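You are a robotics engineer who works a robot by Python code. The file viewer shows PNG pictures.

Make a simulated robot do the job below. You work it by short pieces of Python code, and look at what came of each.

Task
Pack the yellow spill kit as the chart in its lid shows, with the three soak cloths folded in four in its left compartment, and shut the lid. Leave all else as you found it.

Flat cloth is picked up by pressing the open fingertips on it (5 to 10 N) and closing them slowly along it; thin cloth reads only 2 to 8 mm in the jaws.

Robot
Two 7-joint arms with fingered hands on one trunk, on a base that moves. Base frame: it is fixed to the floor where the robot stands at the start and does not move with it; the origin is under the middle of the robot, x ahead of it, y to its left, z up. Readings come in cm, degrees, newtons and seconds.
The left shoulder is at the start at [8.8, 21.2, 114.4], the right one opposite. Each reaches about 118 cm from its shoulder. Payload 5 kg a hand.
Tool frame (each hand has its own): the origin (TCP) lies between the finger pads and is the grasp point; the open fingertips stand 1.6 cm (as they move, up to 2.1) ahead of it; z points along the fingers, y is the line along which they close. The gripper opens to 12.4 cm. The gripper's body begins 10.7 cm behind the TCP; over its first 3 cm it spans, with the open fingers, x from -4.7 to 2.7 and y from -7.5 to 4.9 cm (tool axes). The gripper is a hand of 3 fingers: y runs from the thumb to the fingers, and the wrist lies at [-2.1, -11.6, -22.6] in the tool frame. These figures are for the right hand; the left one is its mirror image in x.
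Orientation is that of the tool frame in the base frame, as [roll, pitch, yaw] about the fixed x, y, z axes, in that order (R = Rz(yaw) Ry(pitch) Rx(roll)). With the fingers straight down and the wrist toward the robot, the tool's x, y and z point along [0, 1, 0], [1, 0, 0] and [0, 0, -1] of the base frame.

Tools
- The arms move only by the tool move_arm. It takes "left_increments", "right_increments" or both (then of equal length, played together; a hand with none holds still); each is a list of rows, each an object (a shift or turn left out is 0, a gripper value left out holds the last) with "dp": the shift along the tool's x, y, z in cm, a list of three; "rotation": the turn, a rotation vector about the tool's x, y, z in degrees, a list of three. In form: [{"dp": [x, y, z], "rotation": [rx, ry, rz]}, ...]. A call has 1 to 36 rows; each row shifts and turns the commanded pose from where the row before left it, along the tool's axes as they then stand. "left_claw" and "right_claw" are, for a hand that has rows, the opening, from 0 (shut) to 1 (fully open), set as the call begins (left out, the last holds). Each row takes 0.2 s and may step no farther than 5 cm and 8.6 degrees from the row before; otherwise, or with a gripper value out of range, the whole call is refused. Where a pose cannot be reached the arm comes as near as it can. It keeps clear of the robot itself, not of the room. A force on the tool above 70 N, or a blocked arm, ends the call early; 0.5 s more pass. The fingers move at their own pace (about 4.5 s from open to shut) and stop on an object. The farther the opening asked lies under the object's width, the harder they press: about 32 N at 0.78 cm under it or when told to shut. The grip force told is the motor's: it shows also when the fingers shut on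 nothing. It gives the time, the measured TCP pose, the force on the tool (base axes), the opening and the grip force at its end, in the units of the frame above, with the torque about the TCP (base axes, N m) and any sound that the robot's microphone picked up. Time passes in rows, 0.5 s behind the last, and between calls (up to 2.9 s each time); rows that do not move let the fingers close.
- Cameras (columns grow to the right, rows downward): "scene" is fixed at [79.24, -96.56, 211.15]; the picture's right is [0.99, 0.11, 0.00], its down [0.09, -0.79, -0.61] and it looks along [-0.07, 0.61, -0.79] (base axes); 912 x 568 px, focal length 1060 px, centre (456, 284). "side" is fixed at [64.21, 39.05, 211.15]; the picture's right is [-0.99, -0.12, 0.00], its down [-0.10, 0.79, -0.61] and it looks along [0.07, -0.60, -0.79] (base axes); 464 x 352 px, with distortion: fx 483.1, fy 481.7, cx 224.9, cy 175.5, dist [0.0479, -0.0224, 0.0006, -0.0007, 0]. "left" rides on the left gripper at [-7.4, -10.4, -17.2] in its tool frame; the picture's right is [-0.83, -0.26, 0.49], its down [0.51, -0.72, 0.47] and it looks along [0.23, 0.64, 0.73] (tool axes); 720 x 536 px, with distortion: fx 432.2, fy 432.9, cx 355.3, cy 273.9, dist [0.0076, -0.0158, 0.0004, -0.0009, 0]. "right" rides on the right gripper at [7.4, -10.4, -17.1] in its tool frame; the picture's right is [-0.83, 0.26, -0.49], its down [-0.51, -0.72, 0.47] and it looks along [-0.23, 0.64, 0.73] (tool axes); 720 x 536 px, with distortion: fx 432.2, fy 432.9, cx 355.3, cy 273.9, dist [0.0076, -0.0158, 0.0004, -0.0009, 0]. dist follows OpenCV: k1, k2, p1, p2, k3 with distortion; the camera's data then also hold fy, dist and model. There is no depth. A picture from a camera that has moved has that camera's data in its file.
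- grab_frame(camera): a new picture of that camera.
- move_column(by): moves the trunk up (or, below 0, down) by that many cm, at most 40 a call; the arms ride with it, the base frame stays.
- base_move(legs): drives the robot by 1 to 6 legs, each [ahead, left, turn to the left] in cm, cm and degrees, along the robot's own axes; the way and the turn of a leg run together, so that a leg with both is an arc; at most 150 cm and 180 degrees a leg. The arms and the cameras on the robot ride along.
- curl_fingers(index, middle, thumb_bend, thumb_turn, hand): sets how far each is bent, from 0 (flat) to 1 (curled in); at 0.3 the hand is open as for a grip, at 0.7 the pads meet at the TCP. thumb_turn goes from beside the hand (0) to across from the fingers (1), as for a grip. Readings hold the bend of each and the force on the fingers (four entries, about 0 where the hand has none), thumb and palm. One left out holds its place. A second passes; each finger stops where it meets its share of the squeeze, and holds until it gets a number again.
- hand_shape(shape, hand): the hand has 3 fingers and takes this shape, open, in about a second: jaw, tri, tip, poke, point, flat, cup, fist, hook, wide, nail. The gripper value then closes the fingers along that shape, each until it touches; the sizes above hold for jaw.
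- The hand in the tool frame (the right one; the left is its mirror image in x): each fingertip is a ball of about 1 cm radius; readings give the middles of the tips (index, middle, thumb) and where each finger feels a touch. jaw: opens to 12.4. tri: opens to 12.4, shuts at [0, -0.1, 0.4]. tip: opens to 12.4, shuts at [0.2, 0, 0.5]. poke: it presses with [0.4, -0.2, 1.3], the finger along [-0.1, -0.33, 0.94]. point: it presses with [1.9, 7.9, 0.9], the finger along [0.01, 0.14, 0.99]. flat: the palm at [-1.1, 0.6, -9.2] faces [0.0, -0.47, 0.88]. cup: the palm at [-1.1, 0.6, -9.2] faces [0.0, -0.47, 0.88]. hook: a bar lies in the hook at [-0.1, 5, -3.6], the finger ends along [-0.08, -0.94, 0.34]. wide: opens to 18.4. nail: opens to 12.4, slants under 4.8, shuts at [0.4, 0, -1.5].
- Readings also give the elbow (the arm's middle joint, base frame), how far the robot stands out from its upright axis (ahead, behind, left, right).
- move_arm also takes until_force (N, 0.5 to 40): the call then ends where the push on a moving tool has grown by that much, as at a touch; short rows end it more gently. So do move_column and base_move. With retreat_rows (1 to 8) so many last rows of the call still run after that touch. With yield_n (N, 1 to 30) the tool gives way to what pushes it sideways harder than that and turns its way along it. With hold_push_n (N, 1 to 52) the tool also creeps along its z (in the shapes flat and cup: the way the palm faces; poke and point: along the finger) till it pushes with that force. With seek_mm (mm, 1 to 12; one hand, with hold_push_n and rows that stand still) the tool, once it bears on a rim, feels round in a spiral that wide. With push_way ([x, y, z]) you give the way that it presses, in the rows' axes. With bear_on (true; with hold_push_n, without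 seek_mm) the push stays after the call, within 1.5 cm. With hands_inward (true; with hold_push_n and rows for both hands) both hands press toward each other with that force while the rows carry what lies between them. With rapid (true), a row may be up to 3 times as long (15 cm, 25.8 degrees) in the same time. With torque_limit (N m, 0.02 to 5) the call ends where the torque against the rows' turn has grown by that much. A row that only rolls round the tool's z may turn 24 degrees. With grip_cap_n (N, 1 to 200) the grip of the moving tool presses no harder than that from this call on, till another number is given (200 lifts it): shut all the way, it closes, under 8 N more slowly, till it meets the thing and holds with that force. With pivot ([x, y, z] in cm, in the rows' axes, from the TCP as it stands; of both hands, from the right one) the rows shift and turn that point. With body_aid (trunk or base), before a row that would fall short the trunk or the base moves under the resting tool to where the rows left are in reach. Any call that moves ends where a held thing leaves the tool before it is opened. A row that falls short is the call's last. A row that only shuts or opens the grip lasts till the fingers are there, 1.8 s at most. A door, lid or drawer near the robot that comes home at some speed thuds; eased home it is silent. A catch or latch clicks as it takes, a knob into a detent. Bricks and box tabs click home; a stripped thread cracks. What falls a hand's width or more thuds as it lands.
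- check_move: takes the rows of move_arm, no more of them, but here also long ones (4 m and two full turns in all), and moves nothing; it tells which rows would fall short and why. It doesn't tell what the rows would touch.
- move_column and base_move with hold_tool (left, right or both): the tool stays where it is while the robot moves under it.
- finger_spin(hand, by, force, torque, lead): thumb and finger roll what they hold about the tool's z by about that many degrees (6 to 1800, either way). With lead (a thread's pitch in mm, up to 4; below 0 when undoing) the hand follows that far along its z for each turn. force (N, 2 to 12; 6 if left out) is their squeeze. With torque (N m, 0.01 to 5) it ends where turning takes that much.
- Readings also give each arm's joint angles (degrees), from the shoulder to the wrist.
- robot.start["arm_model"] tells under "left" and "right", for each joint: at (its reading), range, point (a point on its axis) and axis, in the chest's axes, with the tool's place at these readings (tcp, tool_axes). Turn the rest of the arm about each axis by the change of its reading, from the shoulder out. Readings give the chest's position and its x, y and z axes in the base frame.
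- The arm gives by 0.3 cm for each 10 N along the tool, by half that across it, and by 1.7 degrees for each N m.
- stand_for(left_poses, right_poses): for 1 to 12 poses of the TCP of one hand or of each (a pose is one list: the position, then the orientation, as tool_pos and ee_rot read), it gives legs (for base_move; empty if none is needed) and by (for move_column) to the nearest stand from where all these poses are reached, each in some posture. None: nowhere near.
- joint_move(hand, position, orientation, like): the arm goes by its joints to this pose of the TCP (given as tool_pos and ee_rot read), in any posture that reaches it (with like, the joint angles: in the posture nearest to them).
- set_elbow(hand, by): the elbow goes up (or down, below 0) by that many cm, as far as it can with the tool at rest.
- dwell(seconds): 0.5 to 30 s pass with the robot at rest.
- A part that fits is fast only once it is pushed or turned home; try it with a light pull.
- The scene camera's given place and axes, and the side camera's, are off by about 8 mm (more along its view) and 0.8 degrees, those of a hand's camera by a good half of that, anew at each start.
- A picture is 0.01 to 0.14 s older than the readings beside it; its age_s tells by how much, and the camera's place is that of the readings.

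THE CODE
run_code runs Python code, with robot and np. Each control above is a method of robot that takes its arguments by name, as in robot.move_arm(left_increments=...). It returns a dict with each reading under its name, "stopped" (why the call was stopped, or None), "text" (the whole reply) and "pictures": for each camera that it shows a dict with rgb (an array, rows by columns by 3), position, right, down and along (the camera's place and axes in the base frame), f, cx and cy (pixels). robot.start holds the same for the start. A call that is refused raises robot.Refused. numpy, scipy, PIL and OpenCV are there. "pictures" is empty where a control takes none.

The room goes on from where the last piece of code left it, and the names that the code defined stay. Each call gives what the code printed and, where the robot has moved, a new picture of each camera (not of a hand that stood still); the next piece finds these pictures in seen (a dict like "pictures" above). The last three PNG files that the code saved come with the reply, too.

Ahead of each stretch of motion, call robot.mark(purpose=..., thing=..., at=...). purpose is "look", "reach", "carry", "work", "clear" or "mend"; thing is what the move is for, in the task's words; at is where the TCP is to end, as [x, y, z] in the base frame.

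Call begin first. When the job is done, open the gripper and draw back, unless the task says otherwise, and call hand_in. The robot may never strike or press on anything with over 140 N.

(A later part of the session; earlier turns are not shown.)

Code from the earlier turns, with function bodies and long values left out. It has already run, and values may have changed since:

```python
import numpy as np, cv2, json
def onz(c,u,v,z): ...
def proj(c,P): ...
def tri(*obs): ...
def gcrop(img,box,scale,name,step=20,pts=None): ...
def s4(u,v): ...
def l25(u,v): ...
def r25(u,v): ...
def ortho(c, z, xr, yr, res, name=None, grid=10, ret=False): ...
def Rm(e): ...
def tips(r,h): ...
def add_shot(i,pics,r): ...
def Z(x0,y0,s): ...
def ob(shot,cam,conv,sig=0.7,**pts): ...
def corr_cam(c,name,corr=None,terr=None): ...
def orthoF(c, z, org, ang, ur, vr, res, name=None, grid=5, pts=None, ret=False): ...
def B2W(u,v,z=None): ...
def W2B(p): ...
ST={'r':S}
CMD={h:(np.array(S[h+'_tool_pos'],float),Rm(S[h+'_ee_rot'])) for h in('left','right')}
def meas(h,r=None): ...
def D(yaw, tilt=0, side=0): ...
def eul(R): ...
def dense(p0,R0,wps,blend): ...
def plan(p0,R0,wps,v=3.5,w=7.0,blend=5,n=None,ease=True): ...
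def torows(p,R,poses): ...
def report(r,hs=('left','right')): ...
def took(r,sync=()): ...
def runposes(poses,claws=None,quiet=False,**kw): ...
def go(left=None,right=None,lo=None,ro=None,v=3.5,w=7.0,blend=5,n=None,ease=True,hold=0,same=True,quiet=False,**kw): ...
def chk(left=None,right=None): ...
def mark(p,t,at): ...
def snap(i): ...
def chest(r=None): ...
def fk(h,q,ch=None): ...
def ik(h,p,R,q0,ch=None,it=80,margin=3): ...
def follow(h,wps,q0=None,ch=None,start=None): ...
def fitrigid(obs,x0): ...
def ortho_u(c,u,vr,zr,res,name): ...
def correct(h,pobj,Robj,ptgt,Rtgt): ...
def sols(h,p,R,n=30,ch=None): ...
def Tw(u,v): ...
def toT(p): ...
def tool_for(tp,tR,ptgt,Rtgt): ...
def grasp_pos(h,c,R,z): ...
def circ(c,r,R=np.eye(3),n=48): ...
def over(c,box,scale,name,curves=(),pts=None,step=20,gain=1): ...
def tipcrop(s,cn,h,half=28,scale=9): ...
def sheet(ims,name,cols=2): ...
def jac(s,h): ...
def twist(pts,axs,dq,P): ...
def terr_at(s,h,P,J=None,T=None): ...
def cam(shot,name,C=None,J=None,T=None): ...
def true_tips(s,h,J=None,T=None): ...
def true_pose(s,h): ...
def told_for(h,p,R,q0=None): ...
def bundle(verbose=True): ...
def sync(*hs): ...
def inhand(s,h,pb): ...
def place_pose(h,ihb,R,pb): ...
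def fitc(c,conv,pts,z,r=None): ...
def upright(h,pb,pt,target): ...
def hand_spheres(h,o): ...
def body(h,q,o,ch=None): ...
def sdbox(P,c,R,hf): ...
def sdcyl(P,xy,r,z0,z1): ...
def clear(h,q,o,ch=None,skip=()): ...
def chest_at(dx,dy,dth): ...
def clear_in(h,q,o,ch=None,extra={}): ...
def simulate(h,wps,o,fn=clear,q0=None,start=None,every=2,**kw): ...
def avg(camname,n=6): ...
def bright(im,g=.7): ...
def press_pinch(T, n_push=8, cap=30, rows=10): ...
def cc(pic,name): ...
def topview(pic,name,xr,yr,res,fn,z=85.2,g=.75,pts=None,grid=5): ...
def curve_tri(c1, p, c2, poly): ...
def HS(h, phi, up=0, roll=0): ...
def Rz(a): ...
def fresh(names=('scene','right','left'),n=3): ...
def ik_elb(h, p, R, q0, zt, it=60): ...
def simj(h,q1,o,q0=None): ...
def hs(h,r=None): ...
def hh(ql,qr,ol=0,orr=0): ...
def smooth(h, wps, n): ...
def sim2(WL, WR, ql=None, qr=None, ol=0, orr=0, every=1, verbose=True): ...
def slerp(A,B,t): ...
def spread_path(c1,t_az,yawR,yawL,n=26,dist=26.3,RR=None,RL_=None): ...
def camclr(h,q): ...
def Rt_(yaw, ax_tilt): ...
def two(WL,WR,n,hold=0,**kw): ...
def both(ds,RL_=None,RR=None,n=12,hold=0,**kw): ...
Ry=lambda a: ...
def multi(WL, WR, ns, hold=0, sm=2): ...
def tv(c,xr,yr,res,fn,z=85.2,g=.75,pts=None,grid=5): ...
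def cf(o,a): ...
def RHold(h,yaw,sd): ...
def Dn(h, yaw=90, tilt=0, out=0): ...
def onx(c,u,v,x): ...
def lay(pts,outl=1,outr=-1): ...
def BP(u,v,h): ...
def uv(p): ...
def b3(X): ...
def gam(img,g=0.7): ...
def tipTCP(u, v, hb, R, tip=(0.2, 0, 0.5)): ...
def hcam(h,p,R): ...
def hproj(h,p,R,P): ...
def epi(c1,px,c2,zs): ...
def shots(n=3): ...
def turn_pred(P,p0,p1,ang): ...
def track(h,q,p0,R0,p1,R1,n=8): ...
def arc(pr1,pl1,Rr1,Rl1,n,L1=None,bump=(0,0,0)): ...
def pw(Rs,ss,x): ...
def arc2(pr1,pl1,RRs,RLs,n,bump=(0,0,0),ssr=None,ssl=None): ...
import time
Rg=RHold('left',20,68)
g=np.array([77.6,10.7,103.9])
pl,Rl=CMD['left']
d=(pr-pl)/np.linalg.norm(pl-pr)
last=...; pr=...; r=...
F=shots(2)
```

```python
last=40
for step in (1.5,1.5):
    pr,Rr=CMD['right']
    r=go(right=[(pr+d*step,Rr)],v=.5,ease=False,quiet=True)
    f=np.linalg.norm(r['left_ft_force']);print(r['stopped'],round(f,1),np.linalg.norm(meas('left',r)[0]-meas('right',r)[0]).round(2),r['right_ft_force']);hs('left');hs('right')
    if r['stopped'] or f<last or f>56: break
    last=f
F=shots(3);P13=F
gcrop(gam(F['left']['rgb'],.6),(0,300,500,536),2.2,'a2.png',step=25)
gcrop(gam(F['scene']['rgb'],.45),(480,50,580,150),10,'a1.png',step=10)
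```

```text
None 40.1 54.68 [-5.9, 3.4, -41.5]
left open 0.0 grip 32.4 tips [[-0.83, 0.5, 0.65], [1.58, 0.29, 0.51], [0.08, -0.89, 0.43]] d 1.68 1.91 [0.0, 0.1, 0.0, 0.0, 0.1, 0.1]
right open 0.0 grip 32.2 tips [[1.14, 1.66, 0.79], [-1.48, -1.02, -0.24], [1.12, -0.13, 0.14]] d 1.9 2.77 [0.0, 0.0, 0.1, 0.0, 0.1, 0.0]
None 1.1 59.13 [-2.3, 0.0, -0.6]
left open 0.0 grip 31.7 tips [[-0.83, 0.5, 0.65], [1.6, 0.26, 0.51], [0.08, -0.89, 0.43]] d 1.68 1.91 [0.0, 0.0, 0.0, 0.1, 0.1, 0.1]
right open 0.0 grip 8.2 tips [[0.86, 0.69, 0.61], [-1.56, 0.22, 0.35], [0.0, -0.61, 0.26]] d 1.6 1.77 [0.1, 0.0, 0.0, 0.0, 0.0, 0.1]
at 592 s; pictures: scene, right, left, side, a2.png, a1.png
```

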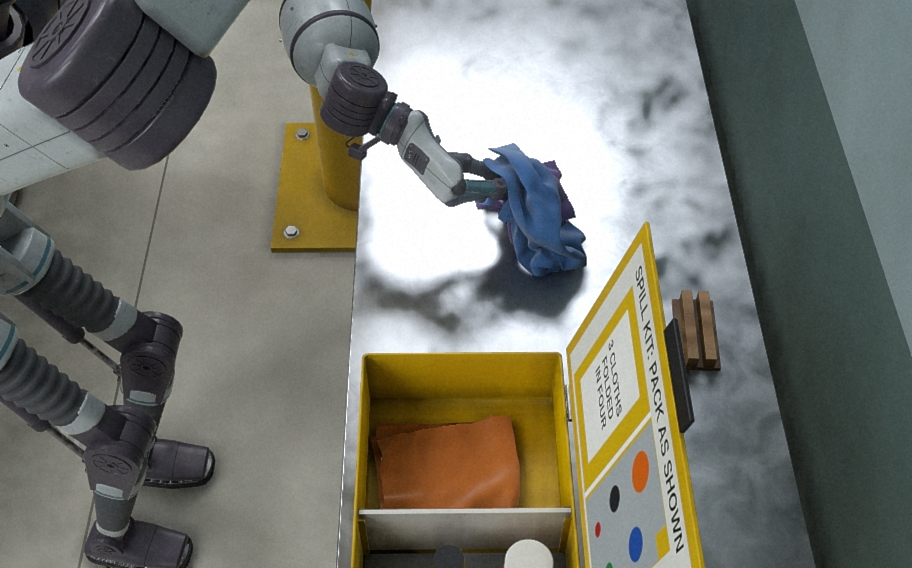

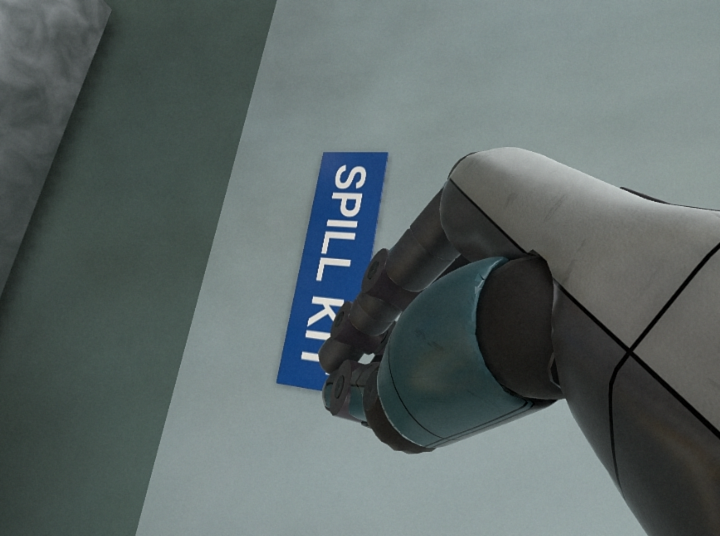

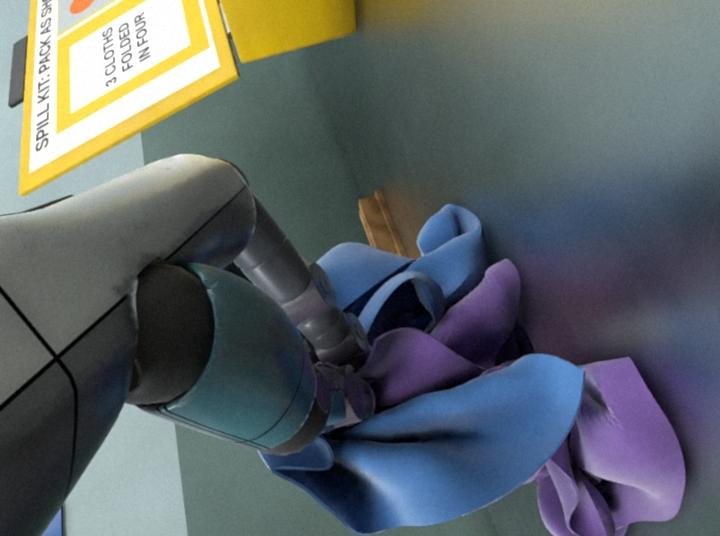

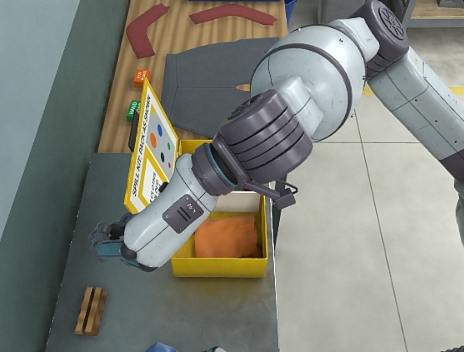

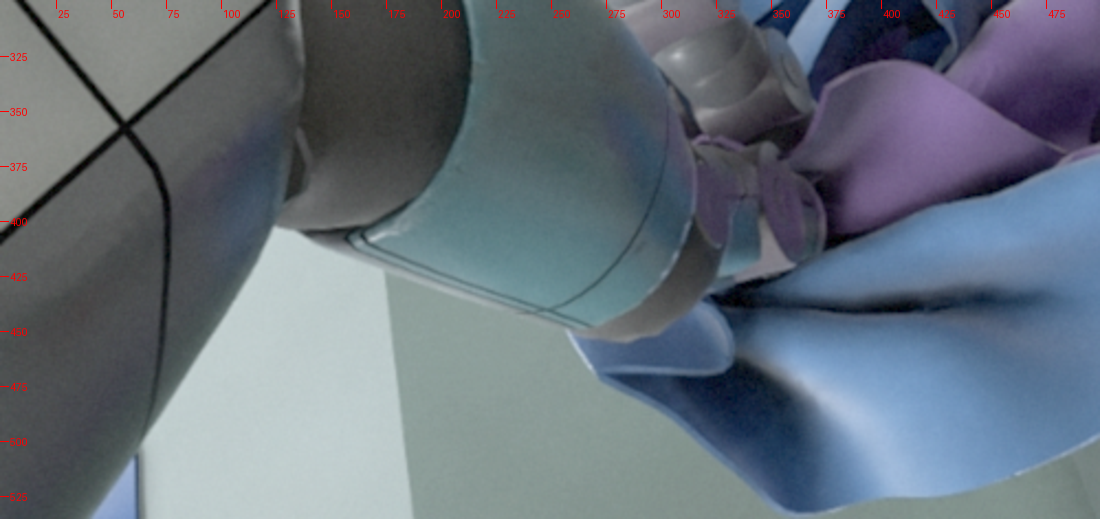

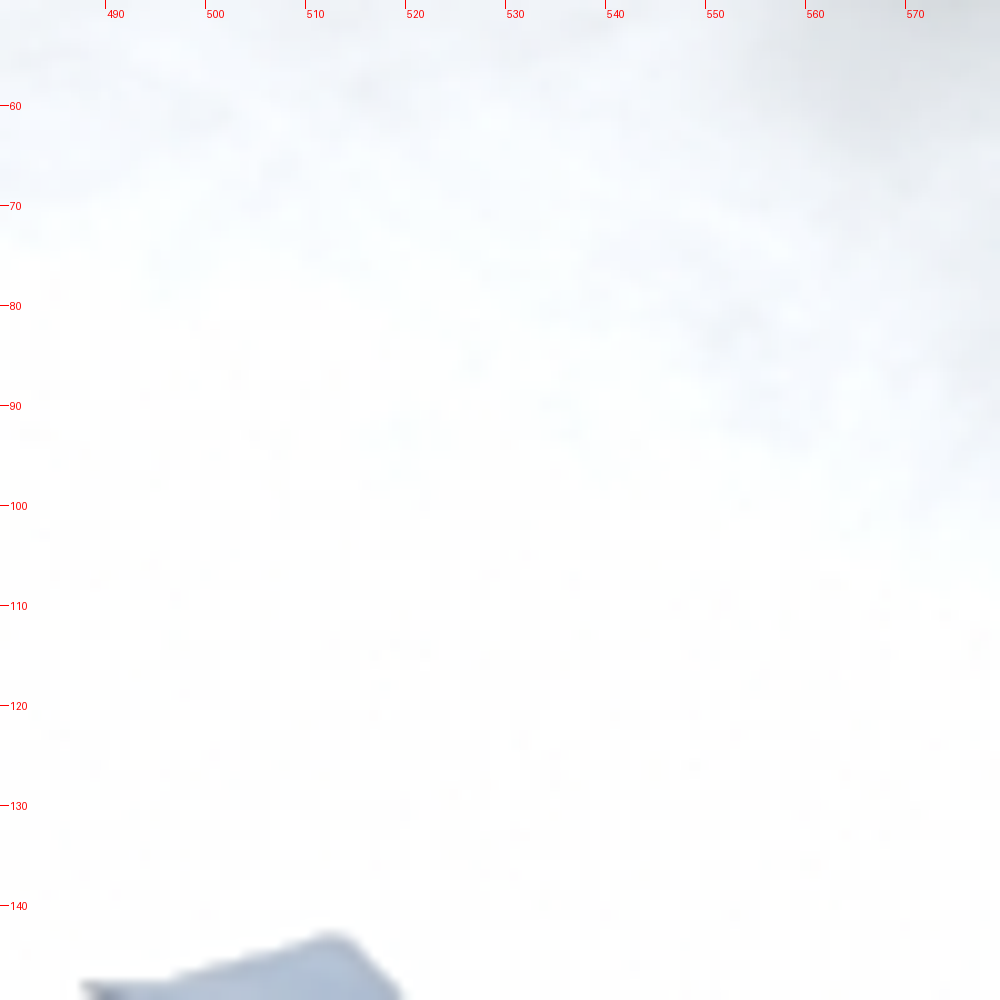

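```python
Rs=D(115,25)
WR=[(np.array([76,-12,140.]),slerp(CMD['right'][1],Rs,.45)),(np.array([70,-16,116.]),Rs)]
WL=[(np.array([77,14,101.]),CMD['left'][1]),(np.array([81,18,125.]),RHold('left',15,66)),(np.array([83,18,146.]),RHold('left',10,64))]
A,B=multi(WL,[WR[0],WR[1],WR[1]],[9,11,9],hold=3)
ql,qr=sim2(A,B,orr=4.5,every=8);print(camclr('left',ql),camclr('right',qr))
```

```text
0 L [77. 11. 96.] [ 70.  53. -68. 127.  -4. -53.  -5.] [ 34.  55. 106.] R [ 83.   6. 155.] [152.  22. -87.  86.  83. -66. -14.] [ 47. -38. 155.] hh 48.0
8 L [ 77.  14. 100.] [ 73.  57. -66. 129.   2. -52.  -6.] [ 34.  57. 109.] R [ 77. -10. 142.] [146.  47. -88. 112.  77. -61.  13.] [ 41. -56. 146.] hh 37.0
16 L [ 80.  17. 116.] [ 91.  61. -63. 129.  31. -52. -18.] [ 36.  60. 118.] R [ 72. -15. 125.] [133.  61. -91. 129.  58. -54.  45.] [ 36. -64. 135.] hh 20.4
24 L [ 82.  18. 134.] [110.  59. -59. 119.  61. -56. -35.] [ 39.  58. 127.] R [ 70. -16. 116.] [123.  67. -93. 135.  45. -50.  62.] [ 33. -66. 130.] hh 27.7
32 L [ 83.  18. 146.] [120.  53. -56. 108.  74. -63. -45.] [ 42.  56. 132.] R [ 70. -16. 116.] [123.  67. -93. 135.  45. -50.  62.] [ 33. -66. 130.] hh 34.2
33 L [ 83.  18. 146.] [120.  53. -56. 108.  74. -63. -45.] [ 42.  56. 132.] R [ 70. -16. 116.] [123.  67. -93. 135.  45. -50.  62.] [ 33. -66. 130.] hh 34.2
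{'ikL': (-0.0, 0), 'ikR': (-0.0, 0)}
3.1 10.0
at 592 s; pictures: none, as the robot has not moved
```

```python
mark('mend','purple soak cloth',WL[-1][0])
t0=time.time();runposes({'left':A,'right':B},{'right':4.5/12.4},grip_cap_n=30);print(time.time()-t0);hs('left')
r=took(robot.dwell(seconds=1))
F=shots(2);P14=F
gcrop(gam(F['scene']['rgb'],.5),(450,0,680,240),4.5,'a1.png',step=20)
```

```text
left pos [ 83.49  18.15 145.62] rot [-179.1  -64.    10.2] F [ 0.9  0.6 -1.3] T [-0.09 -0.01 -0.13] open 0.0 grip 29.4 elb [ 42.  55. 131.] q [119.  53. -56. 108.  73. -64. -44.]
right pos [ 69.73 -14.57 115.24] rot [154.9  -0.9 114.3] F [-1.6  0.  -0.8] T [ 0.07 -0.26 -0.14] open 4.26 grip 0.2 elb [ 34. -65. 130.] q [121.  65. -92. 136.  42. -52.  65.]
  | left joints allow a turn about the tool's z of: [170.0, -210.0] | right joints allow a turn about the tool's z of: [110.0, -230.0]
  off target left [ 0.49  0.15 -0.38]
  off target right [-0.27  1.43 -0.76]
17.94775414466858
left open 0.0 grip 29.4 tips [[-1.03, 0.42, 0.59], [1.41, 0.17, 0.53], [0.03, -0.9, 0.33]] d 1.71 1.76 [0.0, 0.0, 0.1, 0.1, 0.0, 0.0]
at 600 s; pictures: scene, right, left, side, a1.png
```

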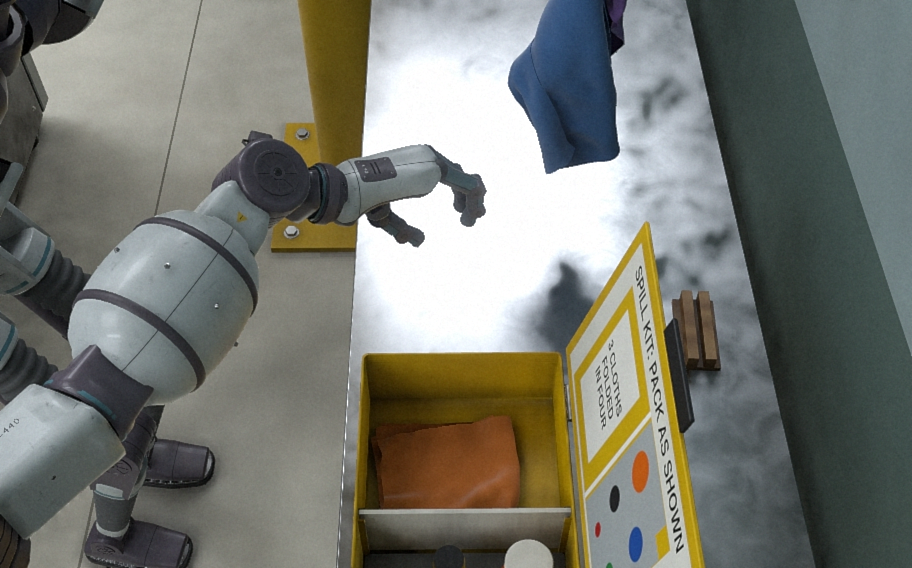

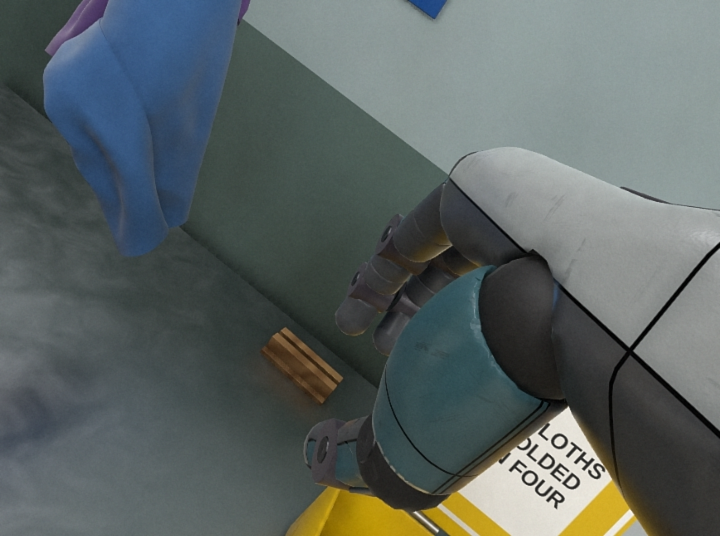

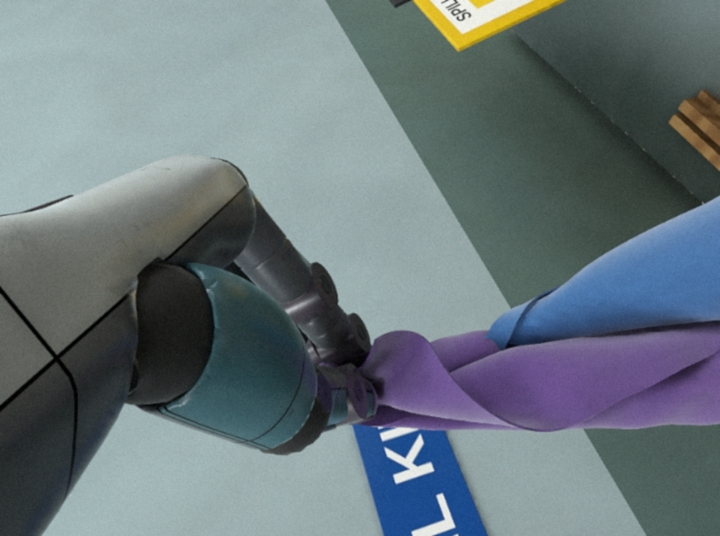

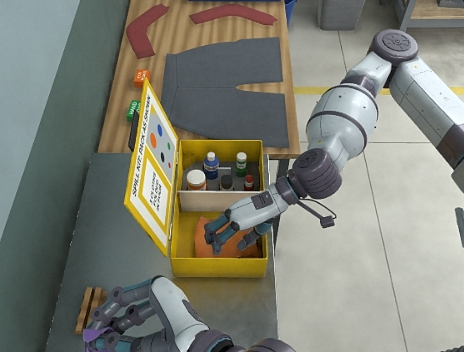

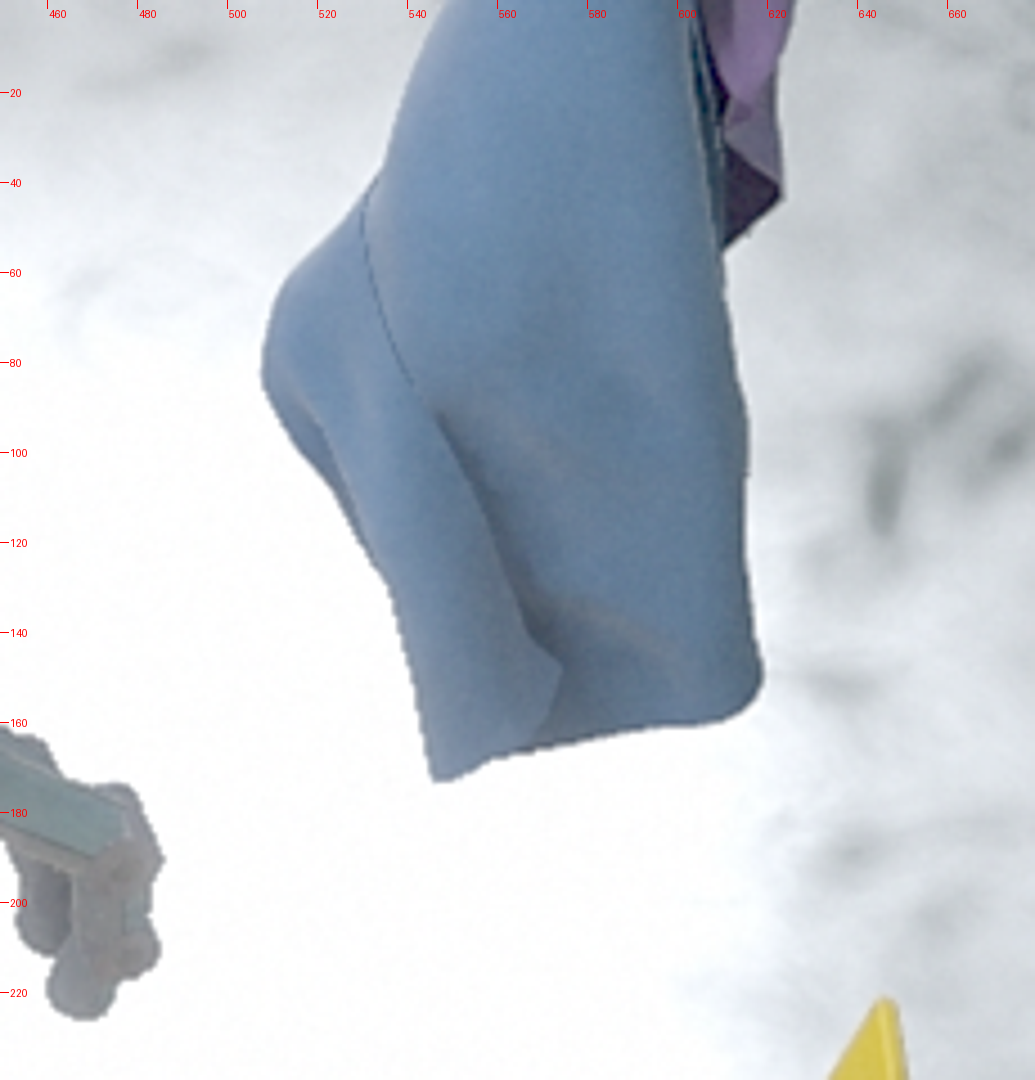

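```python
F=shots(4);P14=F
gcrop(gam(F['left']['rgb'],.7),(330,180,720,470),3,'a1.png',step=25)
gcrop(gam(F['right']['rgb'],.6),(20,0,280,280),4,'a2.png',step=20)
print(tri((F['scene'],546,173),(F['right'],130,256)),tri((F['scene'],617,155),(F['right'],183,225)))
pr,Rr=CMD['right']
for p,R in [([66,-14,120],HS('right',60,-5)),([68,-14,120],D(110,60)),([66,-12,122],D(120,65)),([66,-12,122],D(105,70))]:
    print(hproj('right',np.array(p,float),R,[[83,18,146],[83,18,134],[83,18,115],[83,18,98]]).tolist())
```

```text
(array([82.66,  9.93, 99.36]), [0.04, 0.04]) (array([92.81, 13.59, 99.63]), [0.54, 0.54])
[[-105.0, 346.0], [31.0, 408.0], [206.0, 488.0], [331.0, 545.0]]
[[204.0, -17.0], [137.0, 74.0], [15.0, 241.0], [-116.0, 419.0]]
[[242.0, 93.0], [186.0, 173.0], [81.0, 325.0], [-38.0, 495.0]]
[[174.0, 50.0], [104.0, 133.0], [-42.0, 304.0], [-230.0, 525.0]]
at 600 s; pictures: a1.png, a2.png
```

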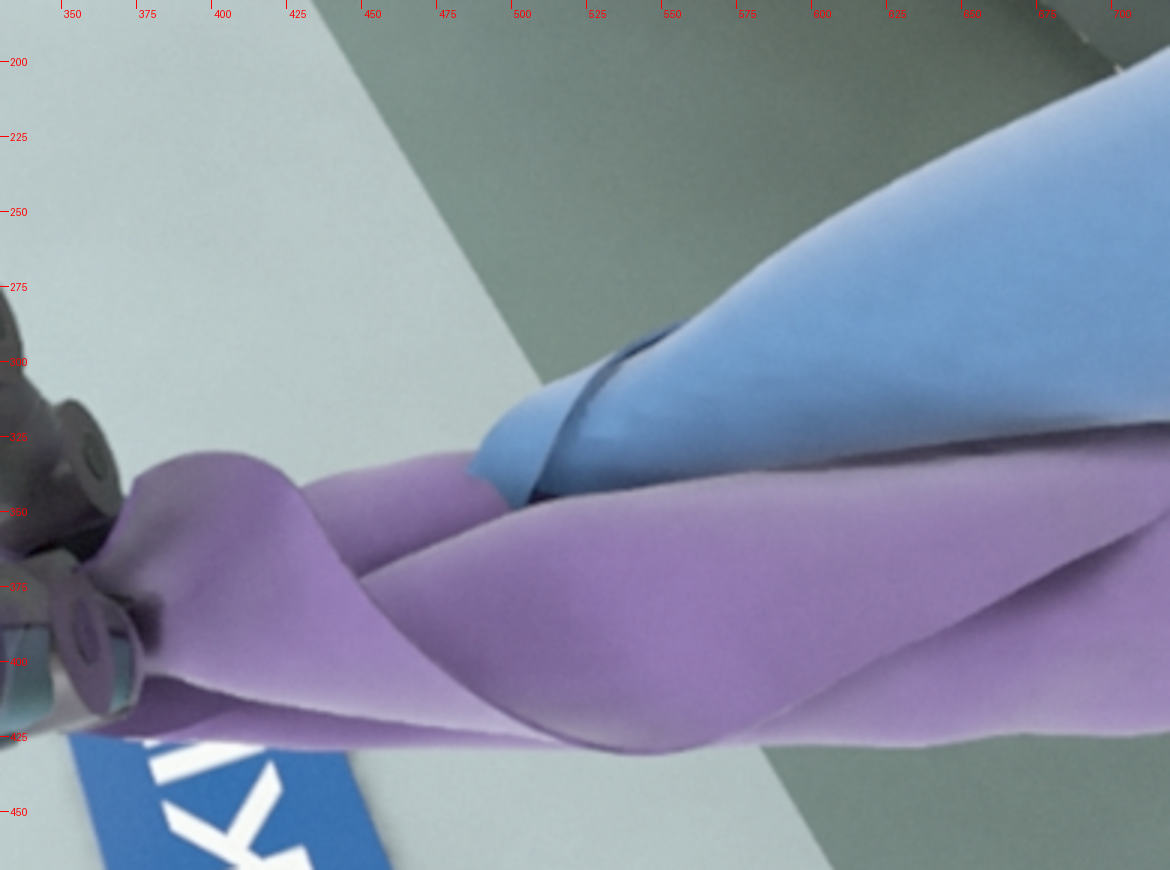

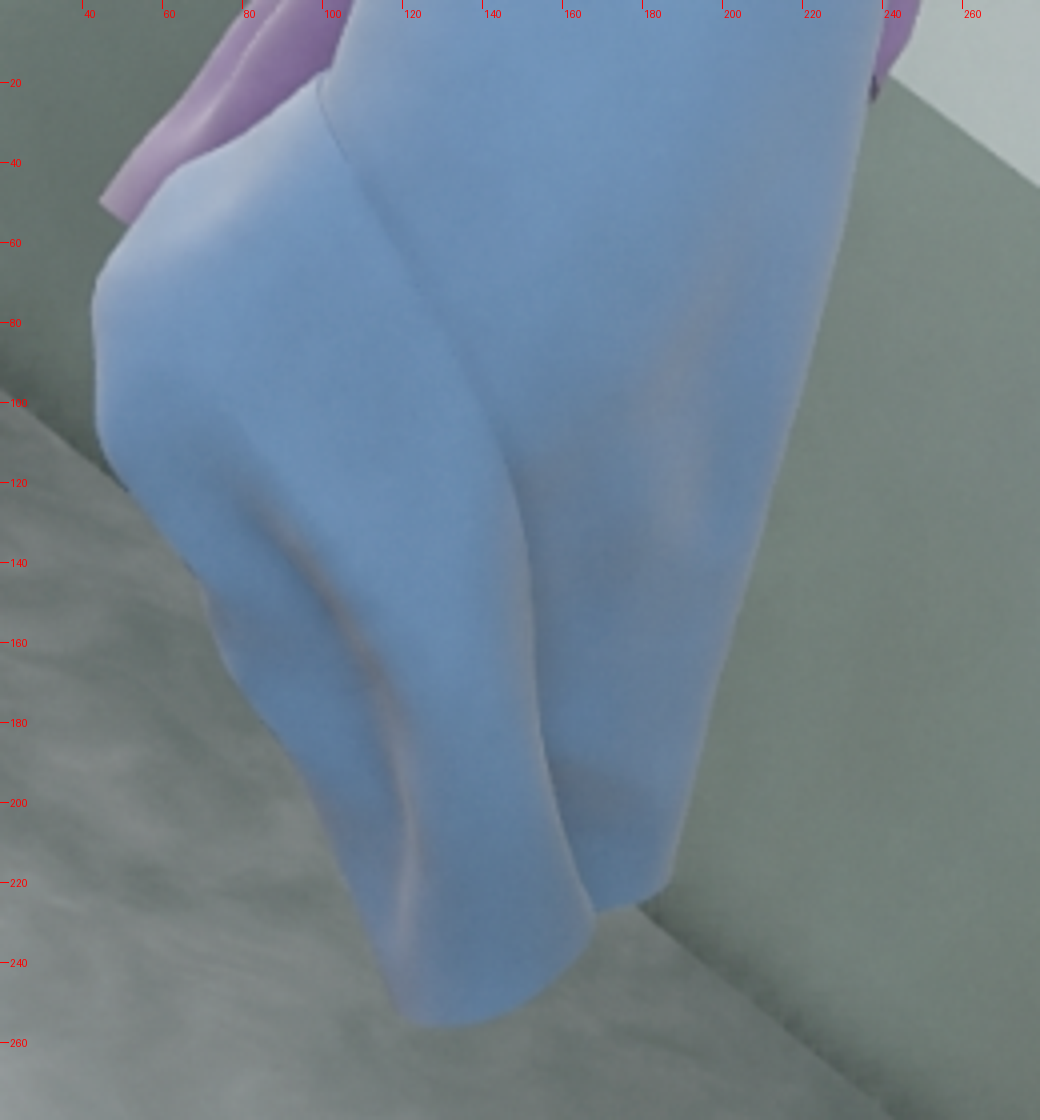

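```python
for p,R in [([66,-14,120],D(132,58)),([66,-14,120],D(138,62)),([68,-12,120],D(135,55))]:
    p=np.array(p,float);print(hproj('right',p,R,[[83,18,146],[83,18,134],[83,18,115],[83,14,98]]).tolist());q=simulate('right',[(p,R)],4.5);print(camclr('right',q))
```

```text
[[301.0, 86.0], [252.0, 164.0], [167.0, 299.0], [101.0, 455.0]]
{'ik': (np.float64(-0.0), [70.0, -16.0, 116.0])} q [ 91.  78. -72. 139. -22. -19. 104.] elb [ 24. -69. 122.]
9.6
[[312.0, 127.0], [267.0, 200.0], [185.0, 332.0], [118.0, 491.0]]
{'ik': (np.float64(-0.0), [70.0, -16.0, 116.0])} q [ 67.  75. -48. 136. -40.  -9. 118.] elb [ 23. -69. 117.]
8.9
[[326.0, 72.0], [274.0, 155.0], [188.0, 295.0], [122.0, 452.0]]
{'ik': (np.float64(-0.0), [70.0, -16.0, 116.0])} q [ 95.  73. -74. 135.  -5. -16.  89.] elb [ 27. -68. 122.]
9.3
at 600 s; pictures: none, as the robot has not moved
```

```python
p=np.array([68,-12,120.]);R=D(135,55)
mark('look','blue soak cloth',p)
go(right=[(p,R)],hold=1)
F=shots(4);P15=F
gcrop(gam(F['right']['rgb'],.6),(20,20,400,536),2.2,'a2.png',step=20)
```

```text
right pos [ 67.76 -10.64 119.37] rot [124.3  -0.7 134.6] F [-2.9 -0.6 -0.6] T [ 0.11 -0.12 -0.37] open 4.26 grip 0.0 elb [ 28. -68. 122.] q [ 94.  72. -74. 136. -10. -19.  93.]
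  | right joints allow a turn about the tool's z of: [40.0, -270.0]
  off target right [-0.24  1.36 -0.63]
at 603 s; pictures: scene, right, side, a2.png
```

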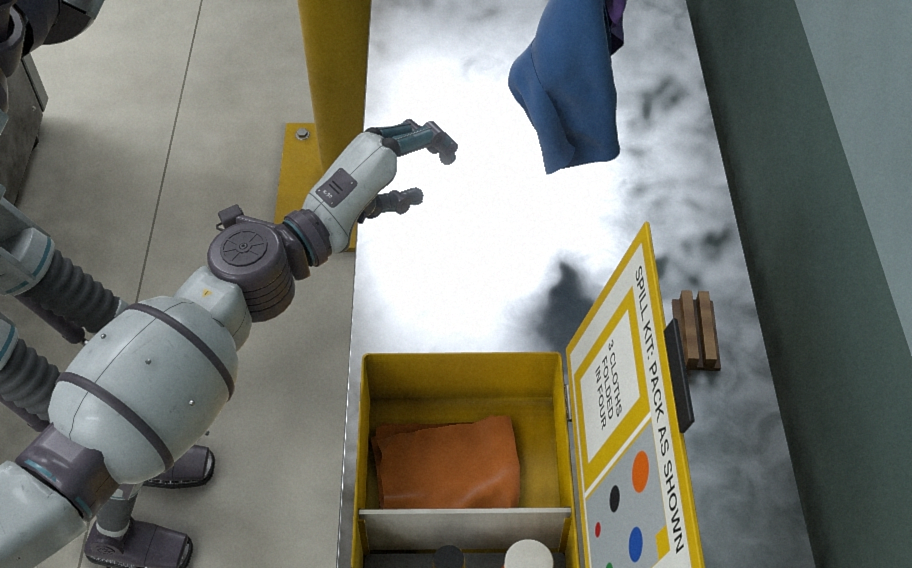

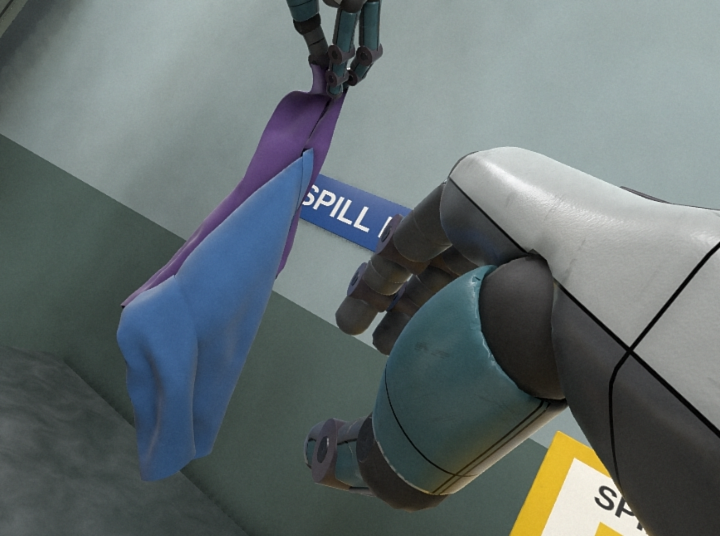

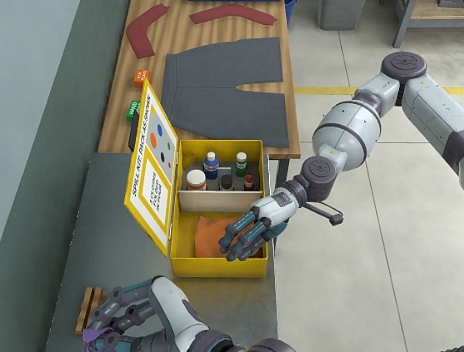

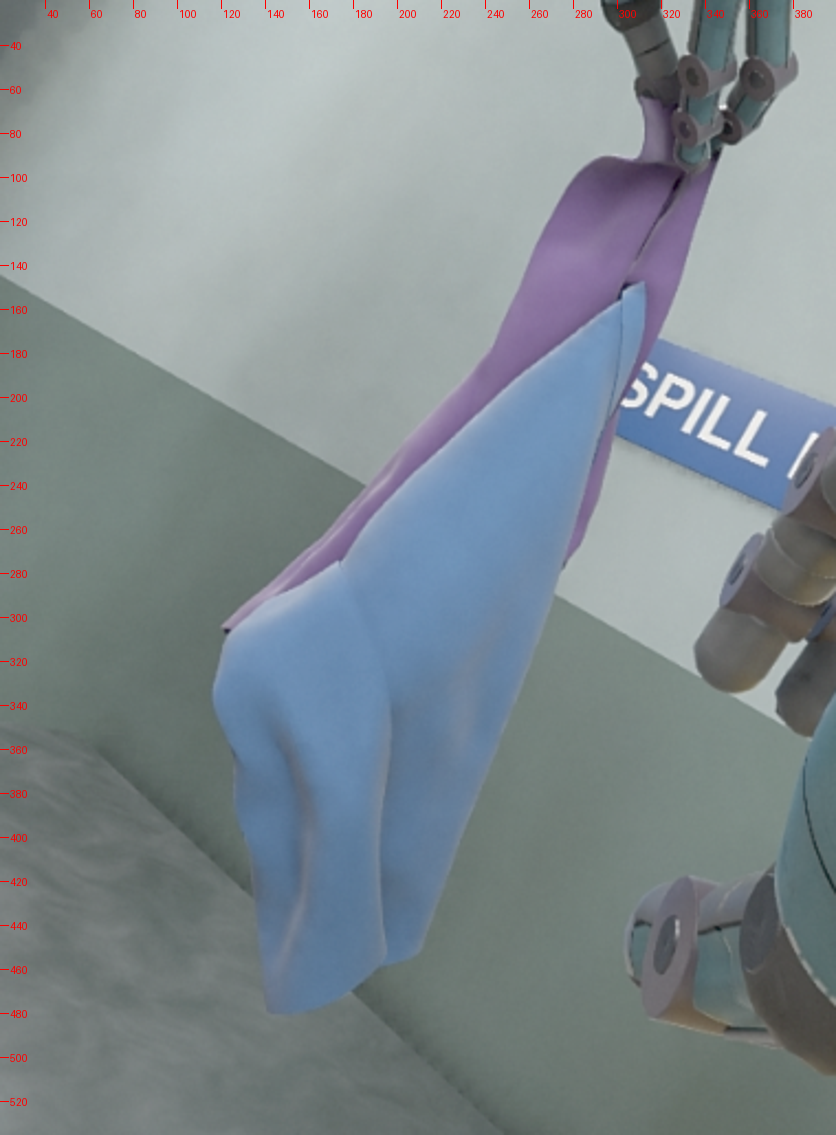

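```python
for h in ('left','right'): CMD[h]=meas(h,ST['r'])
pl,Rl=CMD['left']
def shake(h,ds):
    p,R=CMD[h];rows=[dict(dp=(R.T@np.array(d,float)).tolist()) for d in ds]
    r=robot.move_arm(**{h+'_increments':rows},rapid=True);ST['r']=r;CMD[h]=(p+np.sum(ds,0),R);report(r,[h]);return r
mark('mend','blue soak cloth',pl)
shake('left',[[0,0,4],[0,0,0],[0,0,-11],[0,0,0],[0,0,11],[0,0,0],[0,0,-11],[0,0,0],[0,0,7],[0,0,0],[0,0,0],[0,0,0],[0,0,0]]);hs('left')
r=took(robot.dwell(seconds=1))
F=shots(3);P15=F
gcrop(gam(F['right']['rgb'],.6),(20,20,400,536),2.2,'a2.png',step=20)
```

```text
left pos [ 83.52  18.21 145.59] rot [-179.3  -63.6   10.3] F [ 0.5  0.8 -1.4] T [-0.12 -0.05 -0.15] open 0.0 grip 30.0 elb [ 42.  55. 131.] q [119.  53. -55. 108.  73. -64. -45.]
  | left joints allow a turn about the tool's z of: [170.0, -210.0]
left open 0.0 grip 30.0 tips [[-1.03, 0.42, 0.59], [1.41, 0.17, 0.53], [0.03, -0.9, 0.33]] d 1.71 1.76 [0.0, 0.0, 0.0, 0.0, 0.0, 0.1]
at 607 s; pictures: scene, side, a2.png
```

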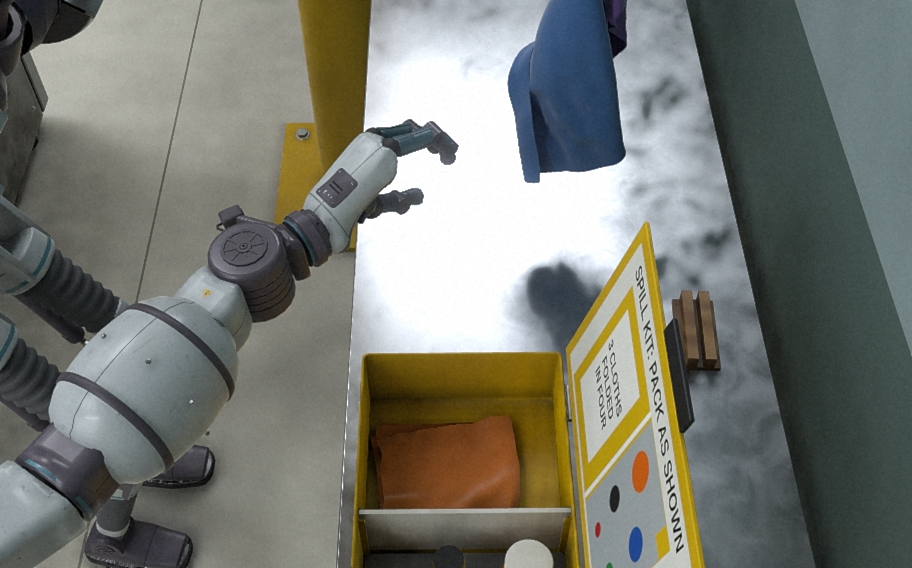

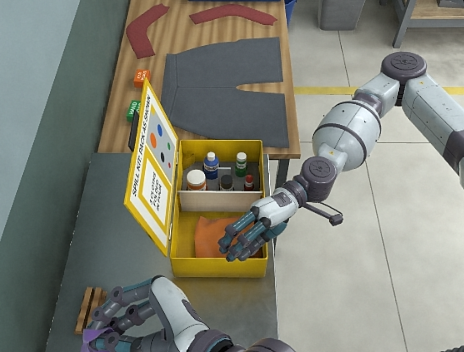

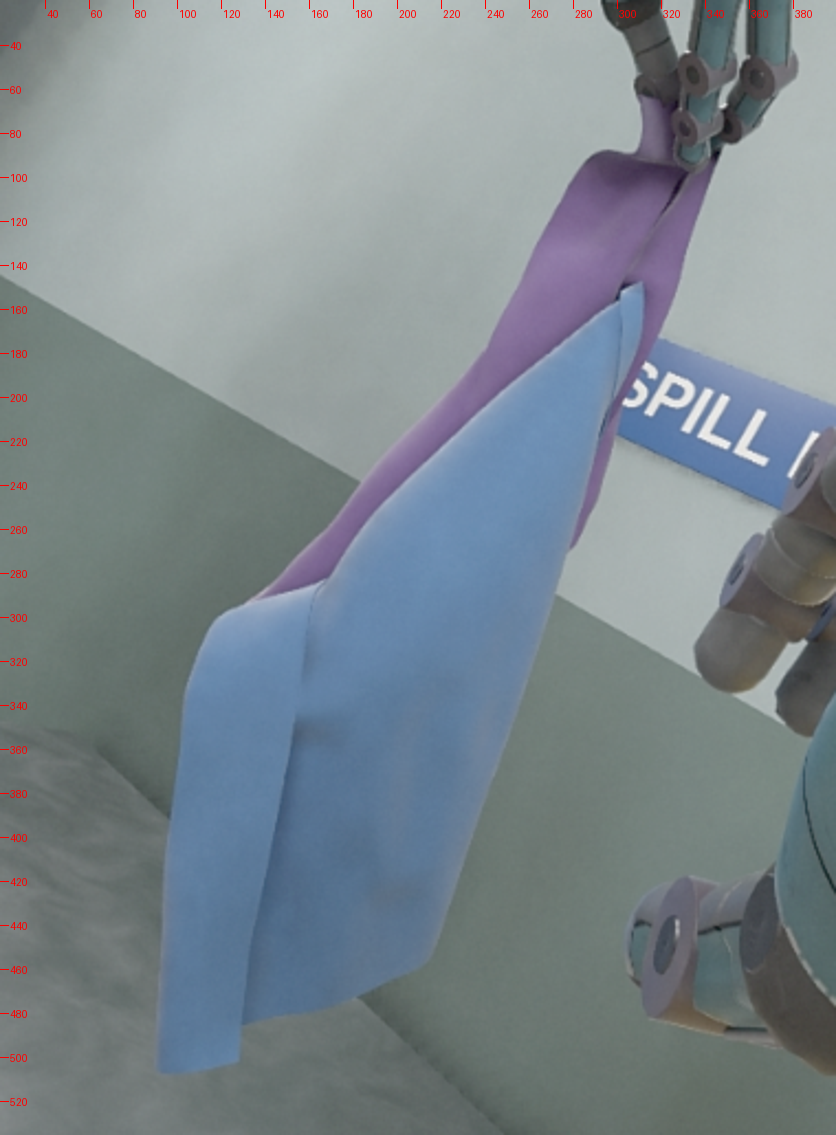

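```python
pl,Rl=CMD['left'];R1=D(100,25)
W=[(pl+[-1,0,0],slerp(Rl,R1,.5)),(np.array([81,16,144.]),R1)]
q=simulate('left',W,0);print(camclr('left',q))
mark('look','blue soak cloth',W[-1][0])
go(left=W,w=5,hold=4)
r=took(robot.dwell(seconds=1.5))
F=shots(3);P16=F
gcrop(gam(F['right']['rgb'],.6),(20,20,400,536),2.2,'a2.png',step=20)
gcrop(gam(F['scene']['rgb'],.5),(450,0,680,240),4.5,'a1.png',step=20)
```

```text
{'ik': (np.float64(-0.0), [83.0, 18.0, 146.0])} q [ 118.   40.  -52.  109.   44. -104.   55.] elb [ 50.  47. 132.]
8.6
left pos [ 80.95  15.99 143.98] rot [155.2   0.   99.6] F [ 0.7  0.6 -1.1] T [-0.04  0.02 -0.12] open 0.0 grip 30.1 elb [ 49.  48. 132.] q [ 119.   40.  -52.  108.   44. -104.   55.]
  | left joints allow a turn about the tool's z of: [220.0, -120.0]
at 615 s; pictures: scene, left, side, a2.png, a1.png
```

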